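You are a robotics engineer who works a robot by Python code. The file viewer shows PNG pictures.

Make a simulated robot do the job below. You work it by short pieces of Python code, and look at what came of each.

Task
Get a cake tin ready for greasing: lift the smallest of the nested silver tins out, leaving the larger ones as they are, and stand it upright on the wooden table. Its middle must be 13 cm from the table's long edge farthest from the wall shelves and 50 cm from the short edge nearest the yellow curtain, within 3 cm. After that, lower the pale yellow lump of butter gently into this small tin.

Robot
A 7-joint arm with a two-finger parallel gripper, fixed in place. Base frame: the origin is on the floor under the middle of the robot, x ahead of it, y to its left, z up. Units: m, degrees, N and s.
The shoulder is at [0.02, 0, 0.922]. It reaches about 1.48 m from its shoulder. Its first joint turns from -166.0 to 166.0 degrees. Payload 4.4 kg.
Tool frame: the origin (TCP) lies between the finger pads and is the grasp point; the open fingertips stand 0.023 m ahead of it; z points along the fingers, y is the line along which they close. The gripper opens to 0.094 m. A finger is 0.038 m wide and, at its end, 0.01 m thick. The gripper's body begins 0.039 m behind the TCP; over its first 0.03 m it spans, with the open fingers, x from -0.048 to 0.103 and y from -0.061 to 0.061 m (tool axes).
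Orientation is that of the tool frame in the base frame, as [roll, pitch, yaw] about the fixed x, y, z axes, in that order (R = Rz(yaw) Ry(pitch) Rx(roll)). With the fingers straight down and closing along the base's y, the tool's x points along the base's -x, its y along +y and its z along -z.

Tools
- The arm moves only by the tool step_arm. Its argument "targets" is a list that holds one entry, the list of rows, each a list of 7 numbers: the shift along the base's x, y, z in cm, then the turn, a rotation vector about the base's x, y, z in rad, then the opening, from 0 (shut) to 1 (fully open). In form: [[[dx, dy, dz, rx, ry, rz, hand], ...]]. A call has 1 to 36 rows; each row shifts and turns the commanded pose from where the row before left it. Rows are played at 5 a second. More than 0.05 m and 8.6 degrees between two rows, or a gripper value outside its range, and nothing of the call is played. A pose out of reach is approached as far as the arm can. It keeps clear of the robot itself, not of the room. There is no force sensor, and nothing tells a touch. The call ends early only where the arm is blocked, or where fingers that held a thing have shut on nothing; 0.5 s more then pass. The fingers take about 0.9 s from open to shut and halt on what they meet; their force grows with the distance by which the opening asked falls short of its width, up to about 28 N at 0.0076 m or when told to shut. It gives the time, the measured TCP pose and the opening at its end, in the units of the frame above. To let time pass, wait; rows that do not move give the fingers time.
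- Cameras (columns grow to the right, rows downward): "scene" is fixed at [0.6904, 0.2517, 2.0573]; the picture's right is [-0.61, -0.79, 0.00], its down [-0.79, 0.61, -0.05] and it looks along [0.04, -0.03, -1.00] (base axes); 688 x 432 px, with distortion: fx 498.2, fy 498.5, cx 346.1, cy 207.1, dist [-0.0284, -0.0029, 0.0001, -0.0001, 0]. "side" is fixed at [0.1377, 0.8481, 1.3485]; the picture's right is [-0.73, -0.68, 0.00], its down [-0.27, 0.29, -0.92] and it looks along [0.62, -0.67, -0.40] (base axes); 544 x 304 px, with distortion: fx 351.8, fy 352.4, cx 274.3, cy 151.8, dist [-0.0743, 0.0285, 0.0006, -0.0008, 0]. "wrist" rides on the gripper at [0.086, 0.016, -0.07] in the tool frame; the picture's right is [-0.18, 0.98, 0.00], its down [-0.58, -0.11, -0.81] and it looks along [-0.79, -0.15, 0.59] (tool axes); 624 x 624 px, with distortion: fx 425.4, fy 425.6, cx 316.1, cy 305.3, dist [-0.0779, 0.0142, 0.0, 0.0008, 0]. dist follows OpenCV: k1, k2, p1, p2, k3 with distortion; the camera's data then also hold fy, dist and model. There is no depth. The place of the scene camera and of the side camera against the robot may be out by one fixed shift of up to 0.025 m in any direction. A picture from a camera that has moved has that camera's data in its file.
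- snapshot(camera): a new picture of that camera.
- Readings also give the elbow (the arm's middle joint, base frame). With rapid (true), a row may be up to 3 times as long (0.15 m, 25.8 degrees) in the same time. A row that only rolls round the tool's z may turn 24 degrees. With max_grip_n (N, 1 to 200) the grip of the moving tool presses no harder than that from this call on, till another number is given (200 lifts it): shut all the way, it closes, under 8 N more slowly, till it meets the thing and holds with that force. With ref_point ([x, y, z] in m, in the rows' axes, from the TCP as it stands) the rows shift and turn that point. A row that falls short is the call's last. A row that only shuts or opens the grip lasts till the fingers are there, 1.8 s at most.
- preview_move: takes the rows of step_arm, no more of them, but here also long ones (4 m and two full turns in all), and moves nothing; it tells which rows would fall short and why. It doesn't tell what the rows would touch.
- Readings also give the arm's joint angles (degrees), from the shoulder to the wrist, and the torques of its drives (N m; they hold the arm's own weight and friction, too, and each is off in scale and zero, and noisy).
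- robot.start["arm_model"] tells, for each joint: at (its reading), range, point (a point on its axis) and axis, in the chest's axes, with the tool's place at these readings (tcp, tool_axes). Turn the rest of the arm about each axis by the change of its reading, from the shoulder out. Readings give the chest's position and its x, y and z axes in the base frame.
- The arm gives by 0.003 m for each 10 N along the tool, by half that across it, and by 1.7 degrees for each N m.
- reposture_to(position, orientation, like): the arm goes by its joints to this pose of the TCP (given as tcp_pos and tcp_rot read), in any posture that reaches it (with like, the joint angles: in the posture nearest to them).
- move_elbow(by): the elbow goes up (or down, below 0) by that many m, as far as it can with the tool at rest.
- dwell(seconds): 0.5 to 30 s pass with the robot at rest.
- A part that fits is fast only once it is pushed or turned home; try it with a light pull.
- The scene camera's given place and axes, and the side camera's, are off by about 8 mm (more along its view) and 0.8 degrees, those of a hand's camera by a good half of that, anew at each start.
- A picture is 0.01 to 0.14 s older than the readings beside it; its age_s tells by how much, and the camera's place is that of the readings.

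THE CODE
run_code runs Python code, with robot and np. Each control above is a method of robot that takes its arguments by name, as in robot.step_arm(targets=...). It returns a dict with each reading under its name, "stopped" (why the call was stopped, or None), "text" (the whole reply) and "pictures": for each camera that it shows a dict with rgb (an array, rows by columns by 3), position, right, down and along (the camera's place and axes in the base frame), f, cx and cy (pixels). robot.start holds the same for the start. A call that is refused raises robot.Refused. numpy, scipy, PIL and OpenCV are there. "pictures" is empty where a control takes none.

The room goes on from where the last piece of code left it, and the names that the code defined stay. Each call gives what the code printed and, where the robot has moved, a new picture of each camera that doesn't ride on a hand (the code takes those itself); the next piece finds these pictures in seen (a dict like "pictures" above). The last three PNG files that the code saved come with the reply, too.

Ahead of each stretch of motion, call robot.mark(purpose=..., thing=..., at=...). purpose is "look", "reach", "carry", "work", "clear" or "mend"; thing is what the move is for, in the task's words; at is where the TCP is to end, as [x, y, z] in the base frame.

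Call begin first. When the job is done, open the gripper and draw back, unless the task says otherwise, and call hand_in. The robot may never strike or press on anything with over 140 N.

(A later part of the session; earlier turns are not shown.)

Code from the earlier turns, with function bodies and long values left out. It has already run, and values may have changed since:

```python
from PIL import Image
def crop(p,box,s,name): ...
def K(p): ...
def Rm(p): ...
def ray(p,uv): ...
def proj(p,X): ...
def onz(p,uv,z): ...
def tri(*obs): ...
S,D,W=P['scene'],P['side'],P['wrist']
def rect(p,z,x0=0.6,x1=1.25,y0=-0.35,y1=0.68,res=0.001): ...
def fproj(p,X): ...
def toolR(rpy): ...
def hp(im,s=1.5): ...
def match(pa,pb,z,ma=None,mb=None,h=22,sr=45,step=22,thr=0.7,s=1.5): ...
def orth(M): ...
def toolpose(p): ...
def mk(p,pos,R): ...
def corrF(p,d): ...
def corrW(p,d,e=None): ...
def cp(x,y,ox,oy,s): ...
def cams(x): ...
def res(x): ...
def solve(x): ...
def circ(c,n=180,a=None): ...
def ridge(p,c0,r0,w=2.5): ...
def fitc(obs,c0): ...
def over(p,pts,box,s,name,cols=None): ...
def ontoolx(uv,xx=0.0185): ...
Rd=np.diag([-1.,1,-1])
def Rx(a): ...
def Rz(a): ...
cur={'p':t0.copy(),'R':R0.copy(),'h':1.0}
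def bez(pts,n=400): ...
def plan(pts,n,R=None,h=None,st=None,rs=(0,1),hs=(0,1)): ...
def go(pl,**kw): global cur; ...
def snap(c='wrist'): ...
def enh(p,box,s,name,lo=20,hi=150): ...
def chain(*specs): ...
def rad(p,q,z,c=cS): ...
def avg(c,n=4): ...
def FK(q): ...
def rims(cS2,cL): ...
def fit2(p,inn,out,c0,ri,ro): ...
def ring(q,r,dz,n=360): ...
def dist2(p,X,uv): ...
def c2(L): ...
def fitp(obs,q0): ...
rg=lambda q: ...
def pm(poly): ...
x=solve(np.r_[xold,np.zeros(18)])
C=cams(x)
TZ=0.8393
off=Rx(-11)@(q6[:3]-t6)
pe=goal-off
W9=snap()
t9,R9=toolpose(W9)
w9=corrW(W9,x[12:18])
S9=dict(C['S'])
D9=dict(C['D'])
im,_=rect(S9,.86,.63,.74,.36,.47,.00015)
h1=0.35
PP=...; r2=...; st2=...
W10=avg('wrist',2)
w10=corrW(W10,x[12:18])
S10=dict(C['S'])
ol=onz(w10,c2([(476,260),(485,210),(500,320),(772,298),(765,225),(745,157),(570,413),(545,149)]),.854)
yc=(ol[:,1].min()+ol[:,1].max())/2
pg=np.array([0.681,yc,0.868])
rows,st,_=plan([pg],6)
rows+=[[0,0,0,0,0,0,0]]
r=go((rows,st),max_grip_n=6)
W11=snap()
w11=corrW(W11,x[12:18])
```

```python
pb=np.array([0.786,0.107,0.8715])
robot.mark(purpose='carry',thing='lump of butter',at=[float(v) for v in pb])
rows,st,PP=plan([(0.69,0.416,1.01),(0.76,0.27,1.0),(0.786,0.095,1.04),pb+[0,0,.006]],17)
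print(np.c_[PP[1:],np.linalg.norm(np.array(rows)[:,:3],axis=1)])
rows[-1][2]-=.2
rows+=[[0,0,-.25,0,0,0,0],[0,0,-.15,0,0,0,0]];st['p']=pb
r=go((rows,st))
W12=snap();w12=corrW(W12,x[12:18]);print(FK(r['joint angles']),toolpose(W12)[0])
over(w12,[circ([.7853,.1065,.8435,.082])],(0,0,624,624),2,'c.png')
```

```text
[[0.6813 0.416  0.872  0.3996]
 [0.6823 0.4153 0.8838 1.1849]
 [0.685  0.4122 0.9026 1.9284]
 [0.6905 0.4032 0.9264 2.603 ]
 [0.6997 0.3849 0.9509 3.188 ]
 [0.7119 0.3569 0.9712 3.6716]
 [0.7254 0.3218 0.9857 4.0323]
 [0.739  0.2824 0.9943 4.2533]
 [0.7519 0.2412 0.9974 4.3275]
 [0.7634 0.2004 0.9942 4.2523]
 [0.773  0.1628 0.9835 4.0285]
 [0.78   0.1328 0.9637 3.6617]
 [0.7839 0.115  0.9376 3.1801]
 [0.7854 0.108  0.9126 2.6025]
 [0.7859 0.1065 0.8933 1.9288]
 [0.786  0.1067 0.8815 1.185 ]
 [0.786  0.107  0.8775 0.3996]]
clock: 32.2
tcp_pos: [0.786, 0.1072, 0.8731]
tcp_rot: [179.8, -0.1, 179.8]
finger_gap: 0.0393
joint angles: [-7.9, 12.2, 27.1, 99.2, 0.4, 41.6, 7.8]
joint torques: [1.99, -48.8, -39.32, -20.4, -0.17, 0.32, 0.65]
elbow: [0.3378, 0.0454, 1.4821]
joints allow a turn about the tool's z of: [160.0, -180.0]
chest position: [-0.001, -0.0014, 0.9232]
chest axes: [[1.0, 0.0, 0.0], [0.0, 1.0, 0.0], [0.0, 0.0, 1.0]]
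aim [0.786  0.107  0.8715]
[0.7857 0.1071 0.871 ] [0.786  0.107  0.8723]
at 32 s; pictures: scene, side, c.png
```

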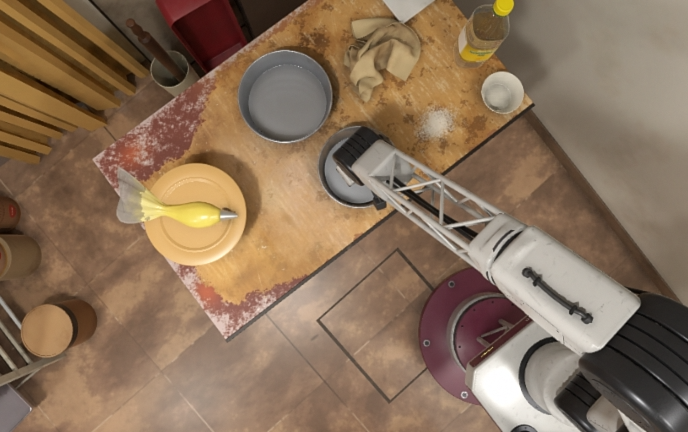

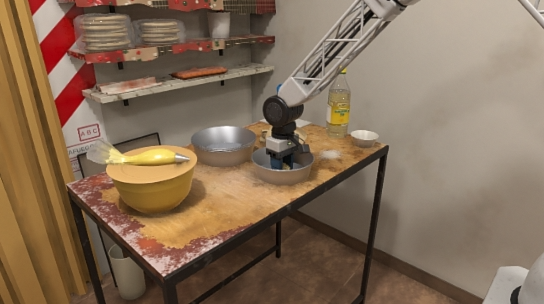

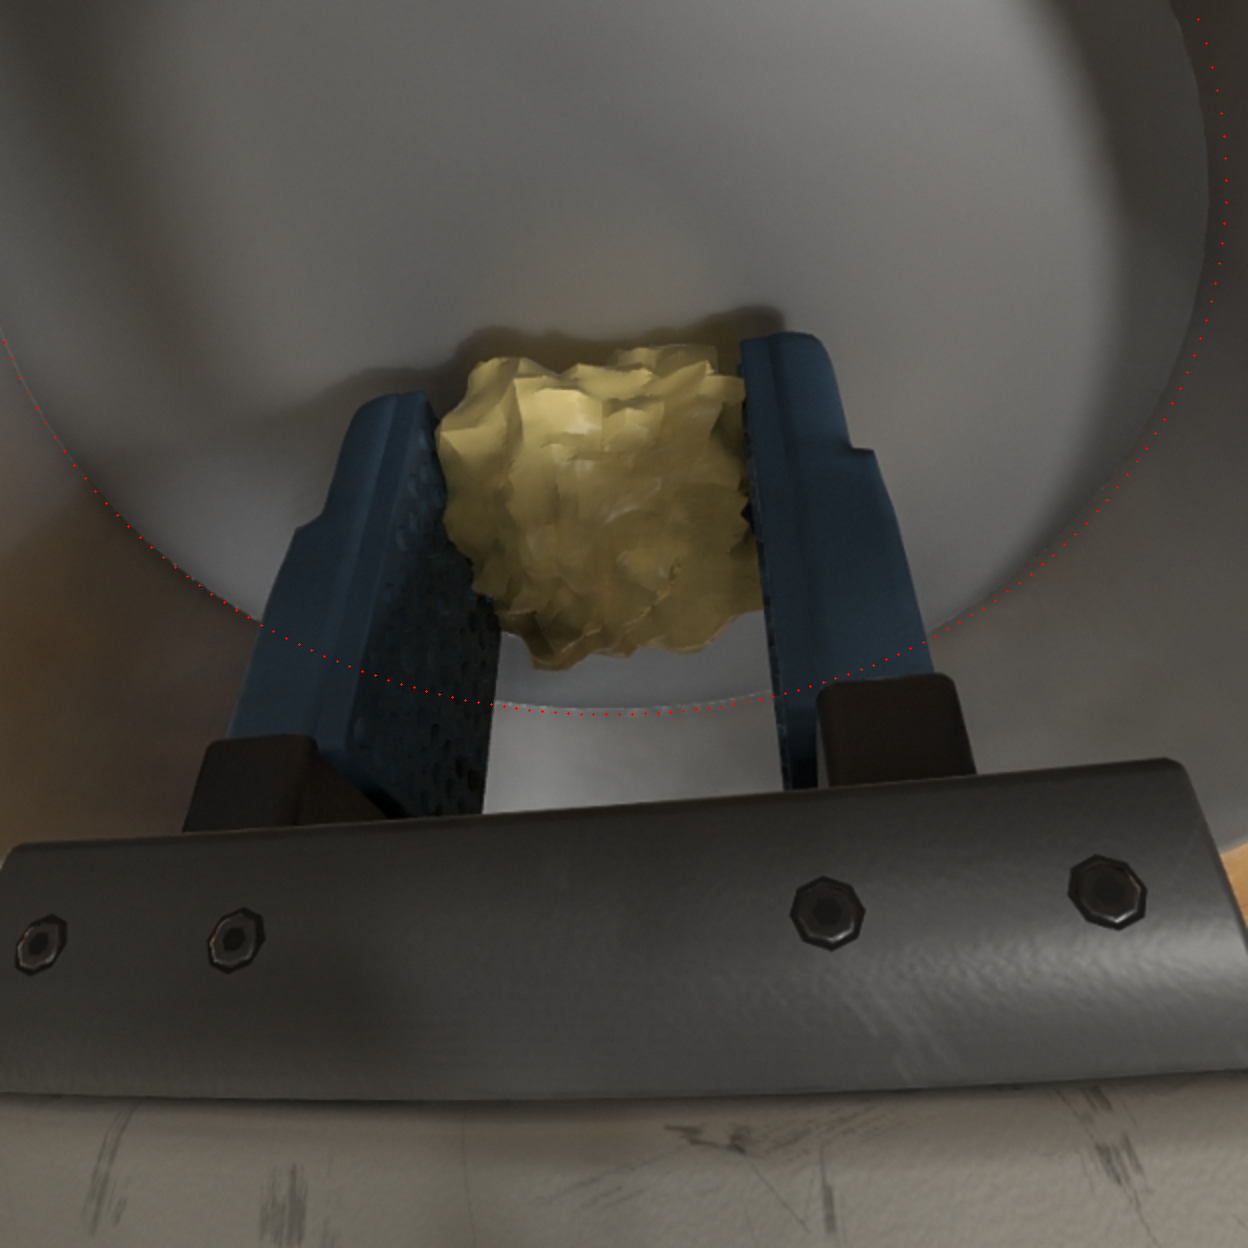

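```python
pf=[0.68,0.06,1.12]
robot.mark(purpose='clear',thing='lump of butter',at=pf)
st=dict(cur);st['h']=0.85
rows,st2,PP=plan([(0.786,0.107,1.04),pf],11,h=1.0,st=st,hs=(.3,.6))
r=go(([[0,0,0,0,0,0,0.85]]+rows,st2))
W13=snap();w13=corrW(W13,x[12:18]);over(w13,[circ([.7845,.1078,.897,.0955],90)],(0,0,624,624),2,'c.png')
S13=dict(C['S']);S13['rgb']=avg('scene')['rgb']
over(S13,[circ([.7845,.1078,.897,.0955],90),circ([1.0213,.146,.910,.1085],90)],(225,40,425,220),6,'a.png')
d=np.abs(S13['rgb'].astype(int)-S['rgb'].astype(int)).max(2);Image.fromarray(np.clip(d*4,0,255).astype(np.uint8)).resize((1376,864)).save('b.png')
```

```text
clock: 35.6
tcp_pos: [0.6804, 0.0593, 1.12]
tcp_rot: [180.0, -0.1, 179.8]
finger_gap: 0.0916
joint angles: [-5.2, -5.2, 19.9, 106.0, 0.1, 59.2, 5.3]
joint torques: [1.34, -32.36, -34.47, -23.8, -0.12, 0.46, 0.52]
elbow: [0.1226, 0.0087, 1.5714]
joints allow a turn about the tool's z of: [160.0, -170.0]
chest position: [-0.001, -0.0014, 0.9232]
chest axes: [[1.0, 0.0, 0.0], [0.0, 1.0, 0.0], [0.0, 0.0, 1.0]]
aim [0.68 0.06 1.12]
at 36 s; pictures: scene, side, c.png, a.png, b.png
```

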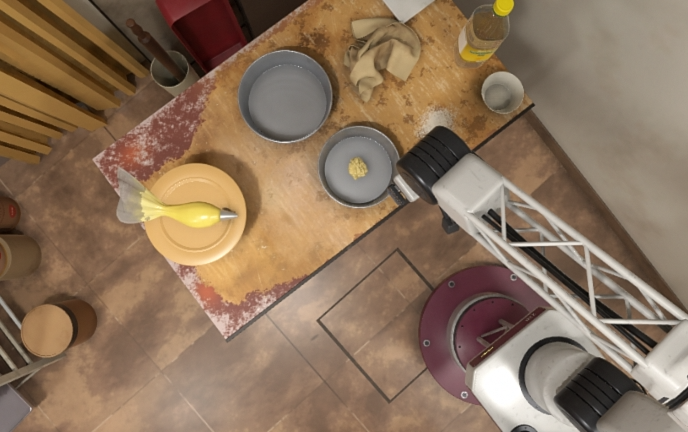

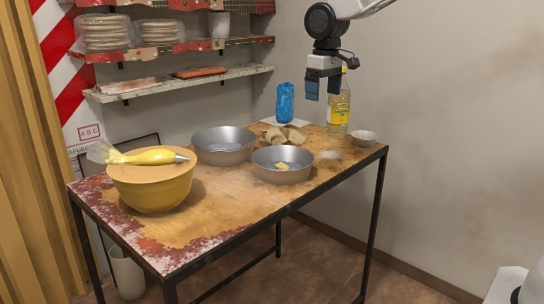

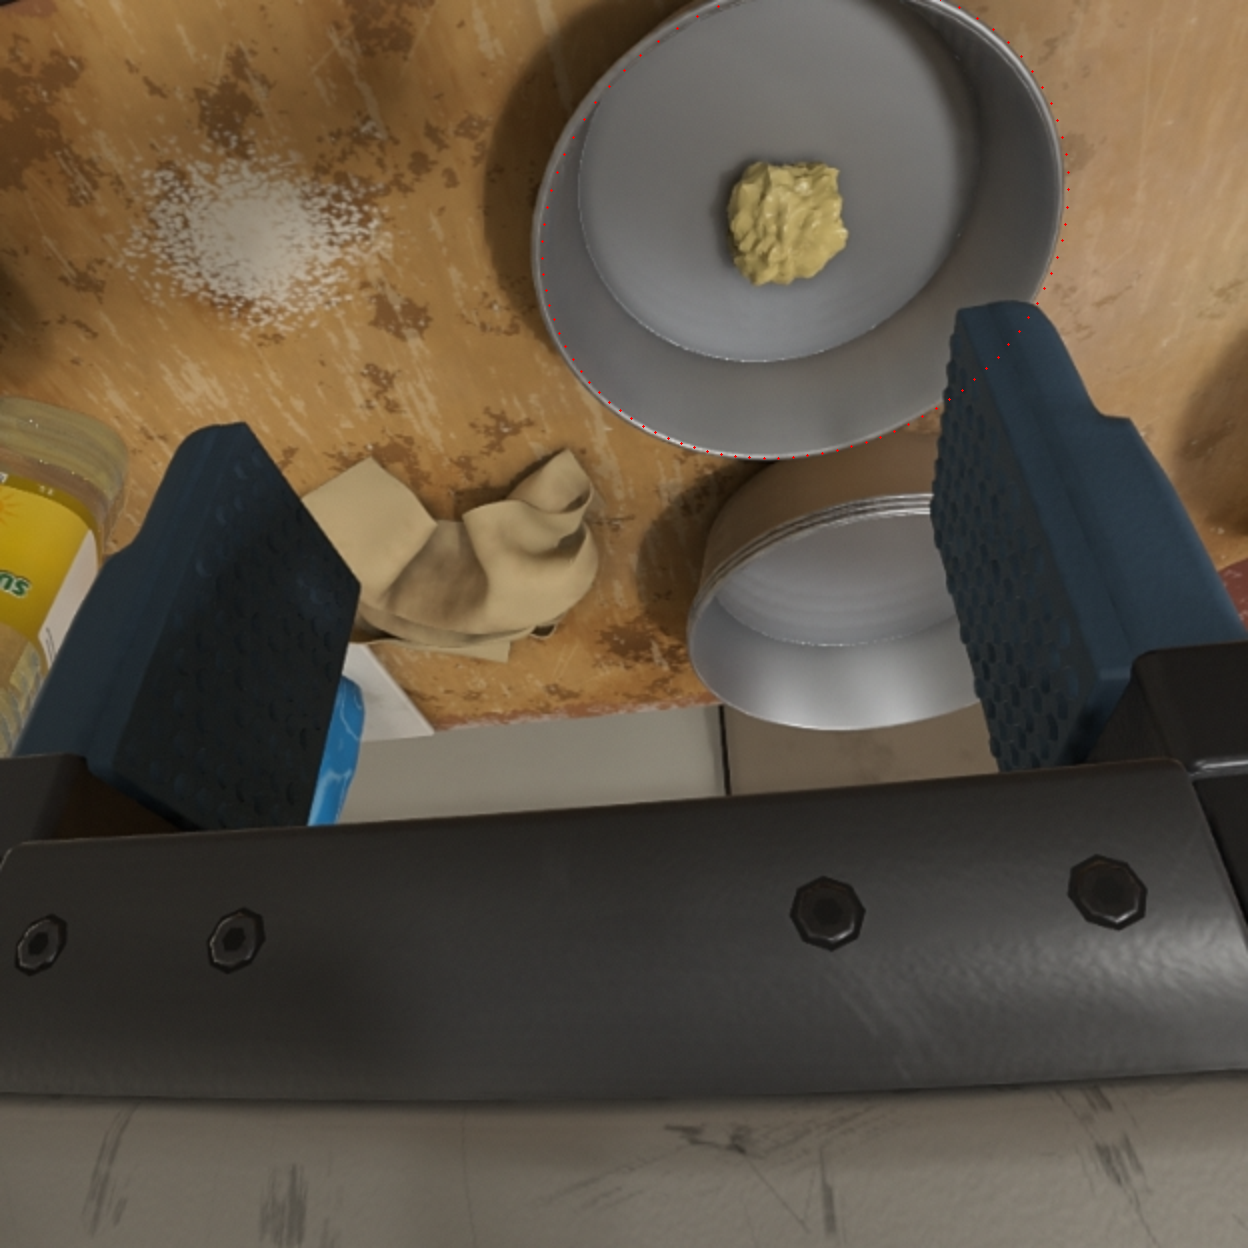

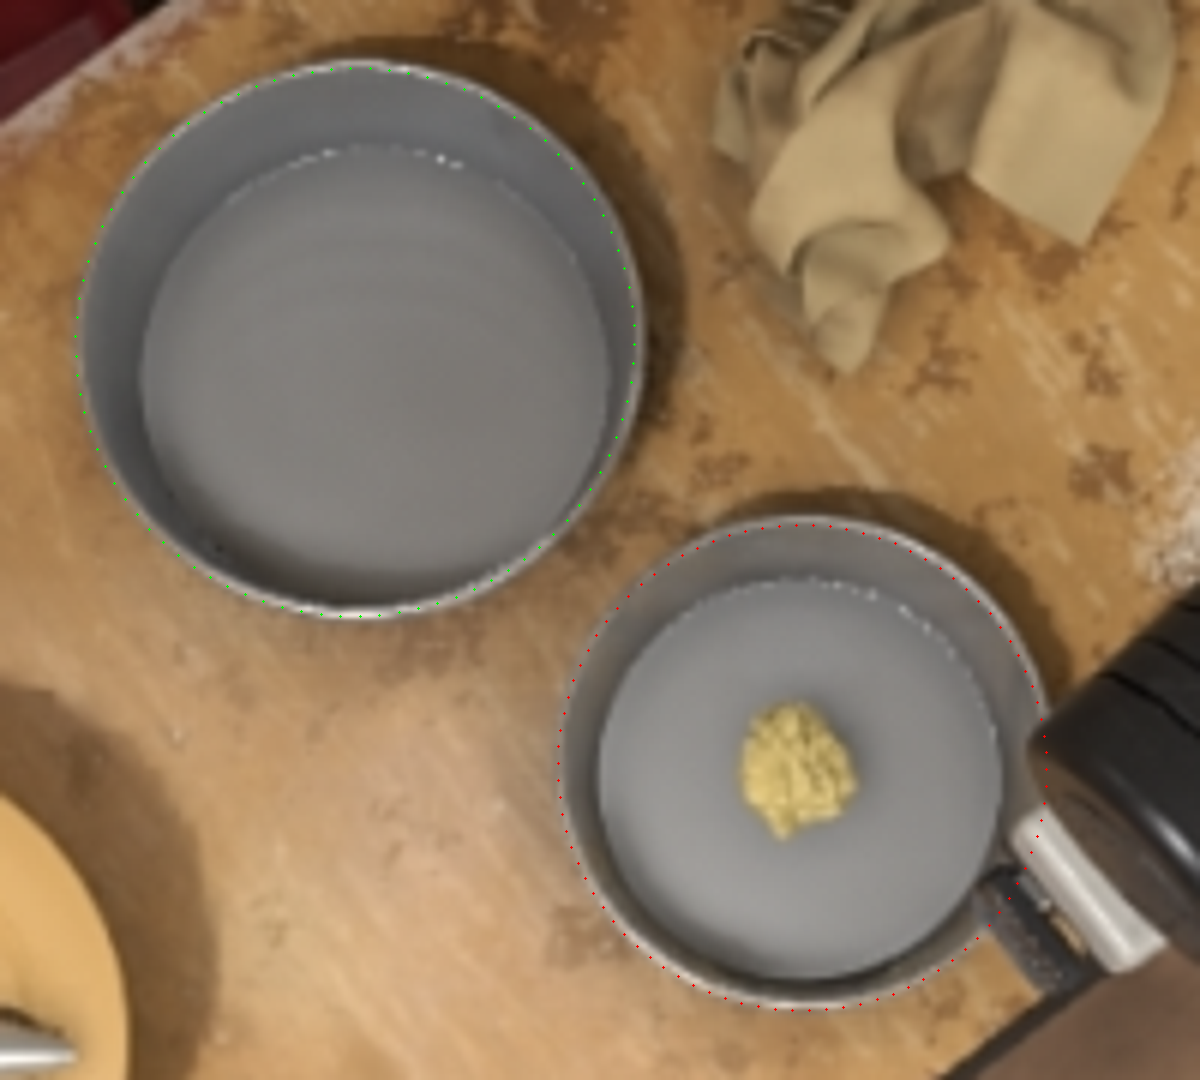

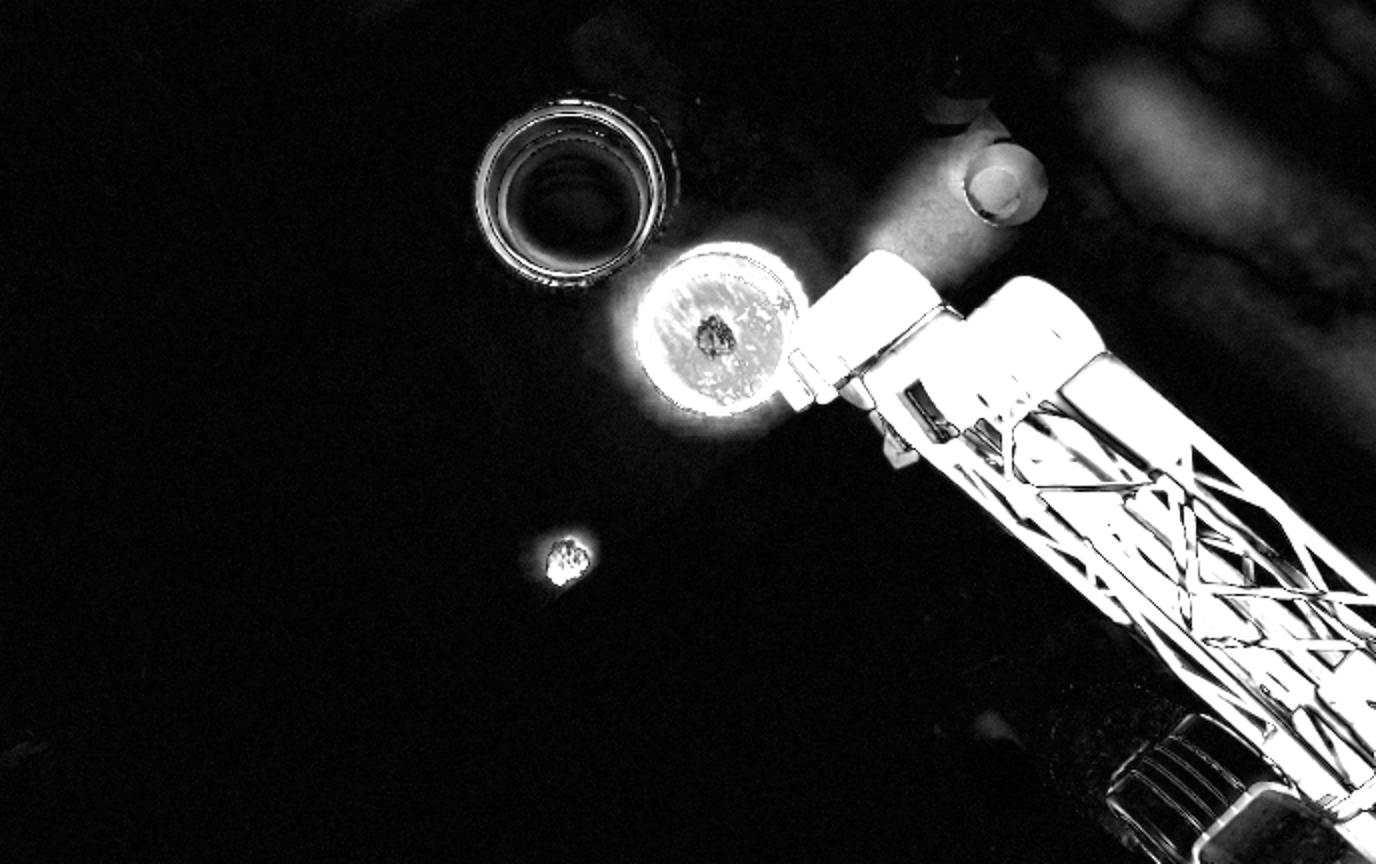

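Request:
hand_in()

```text
Handed in.
```

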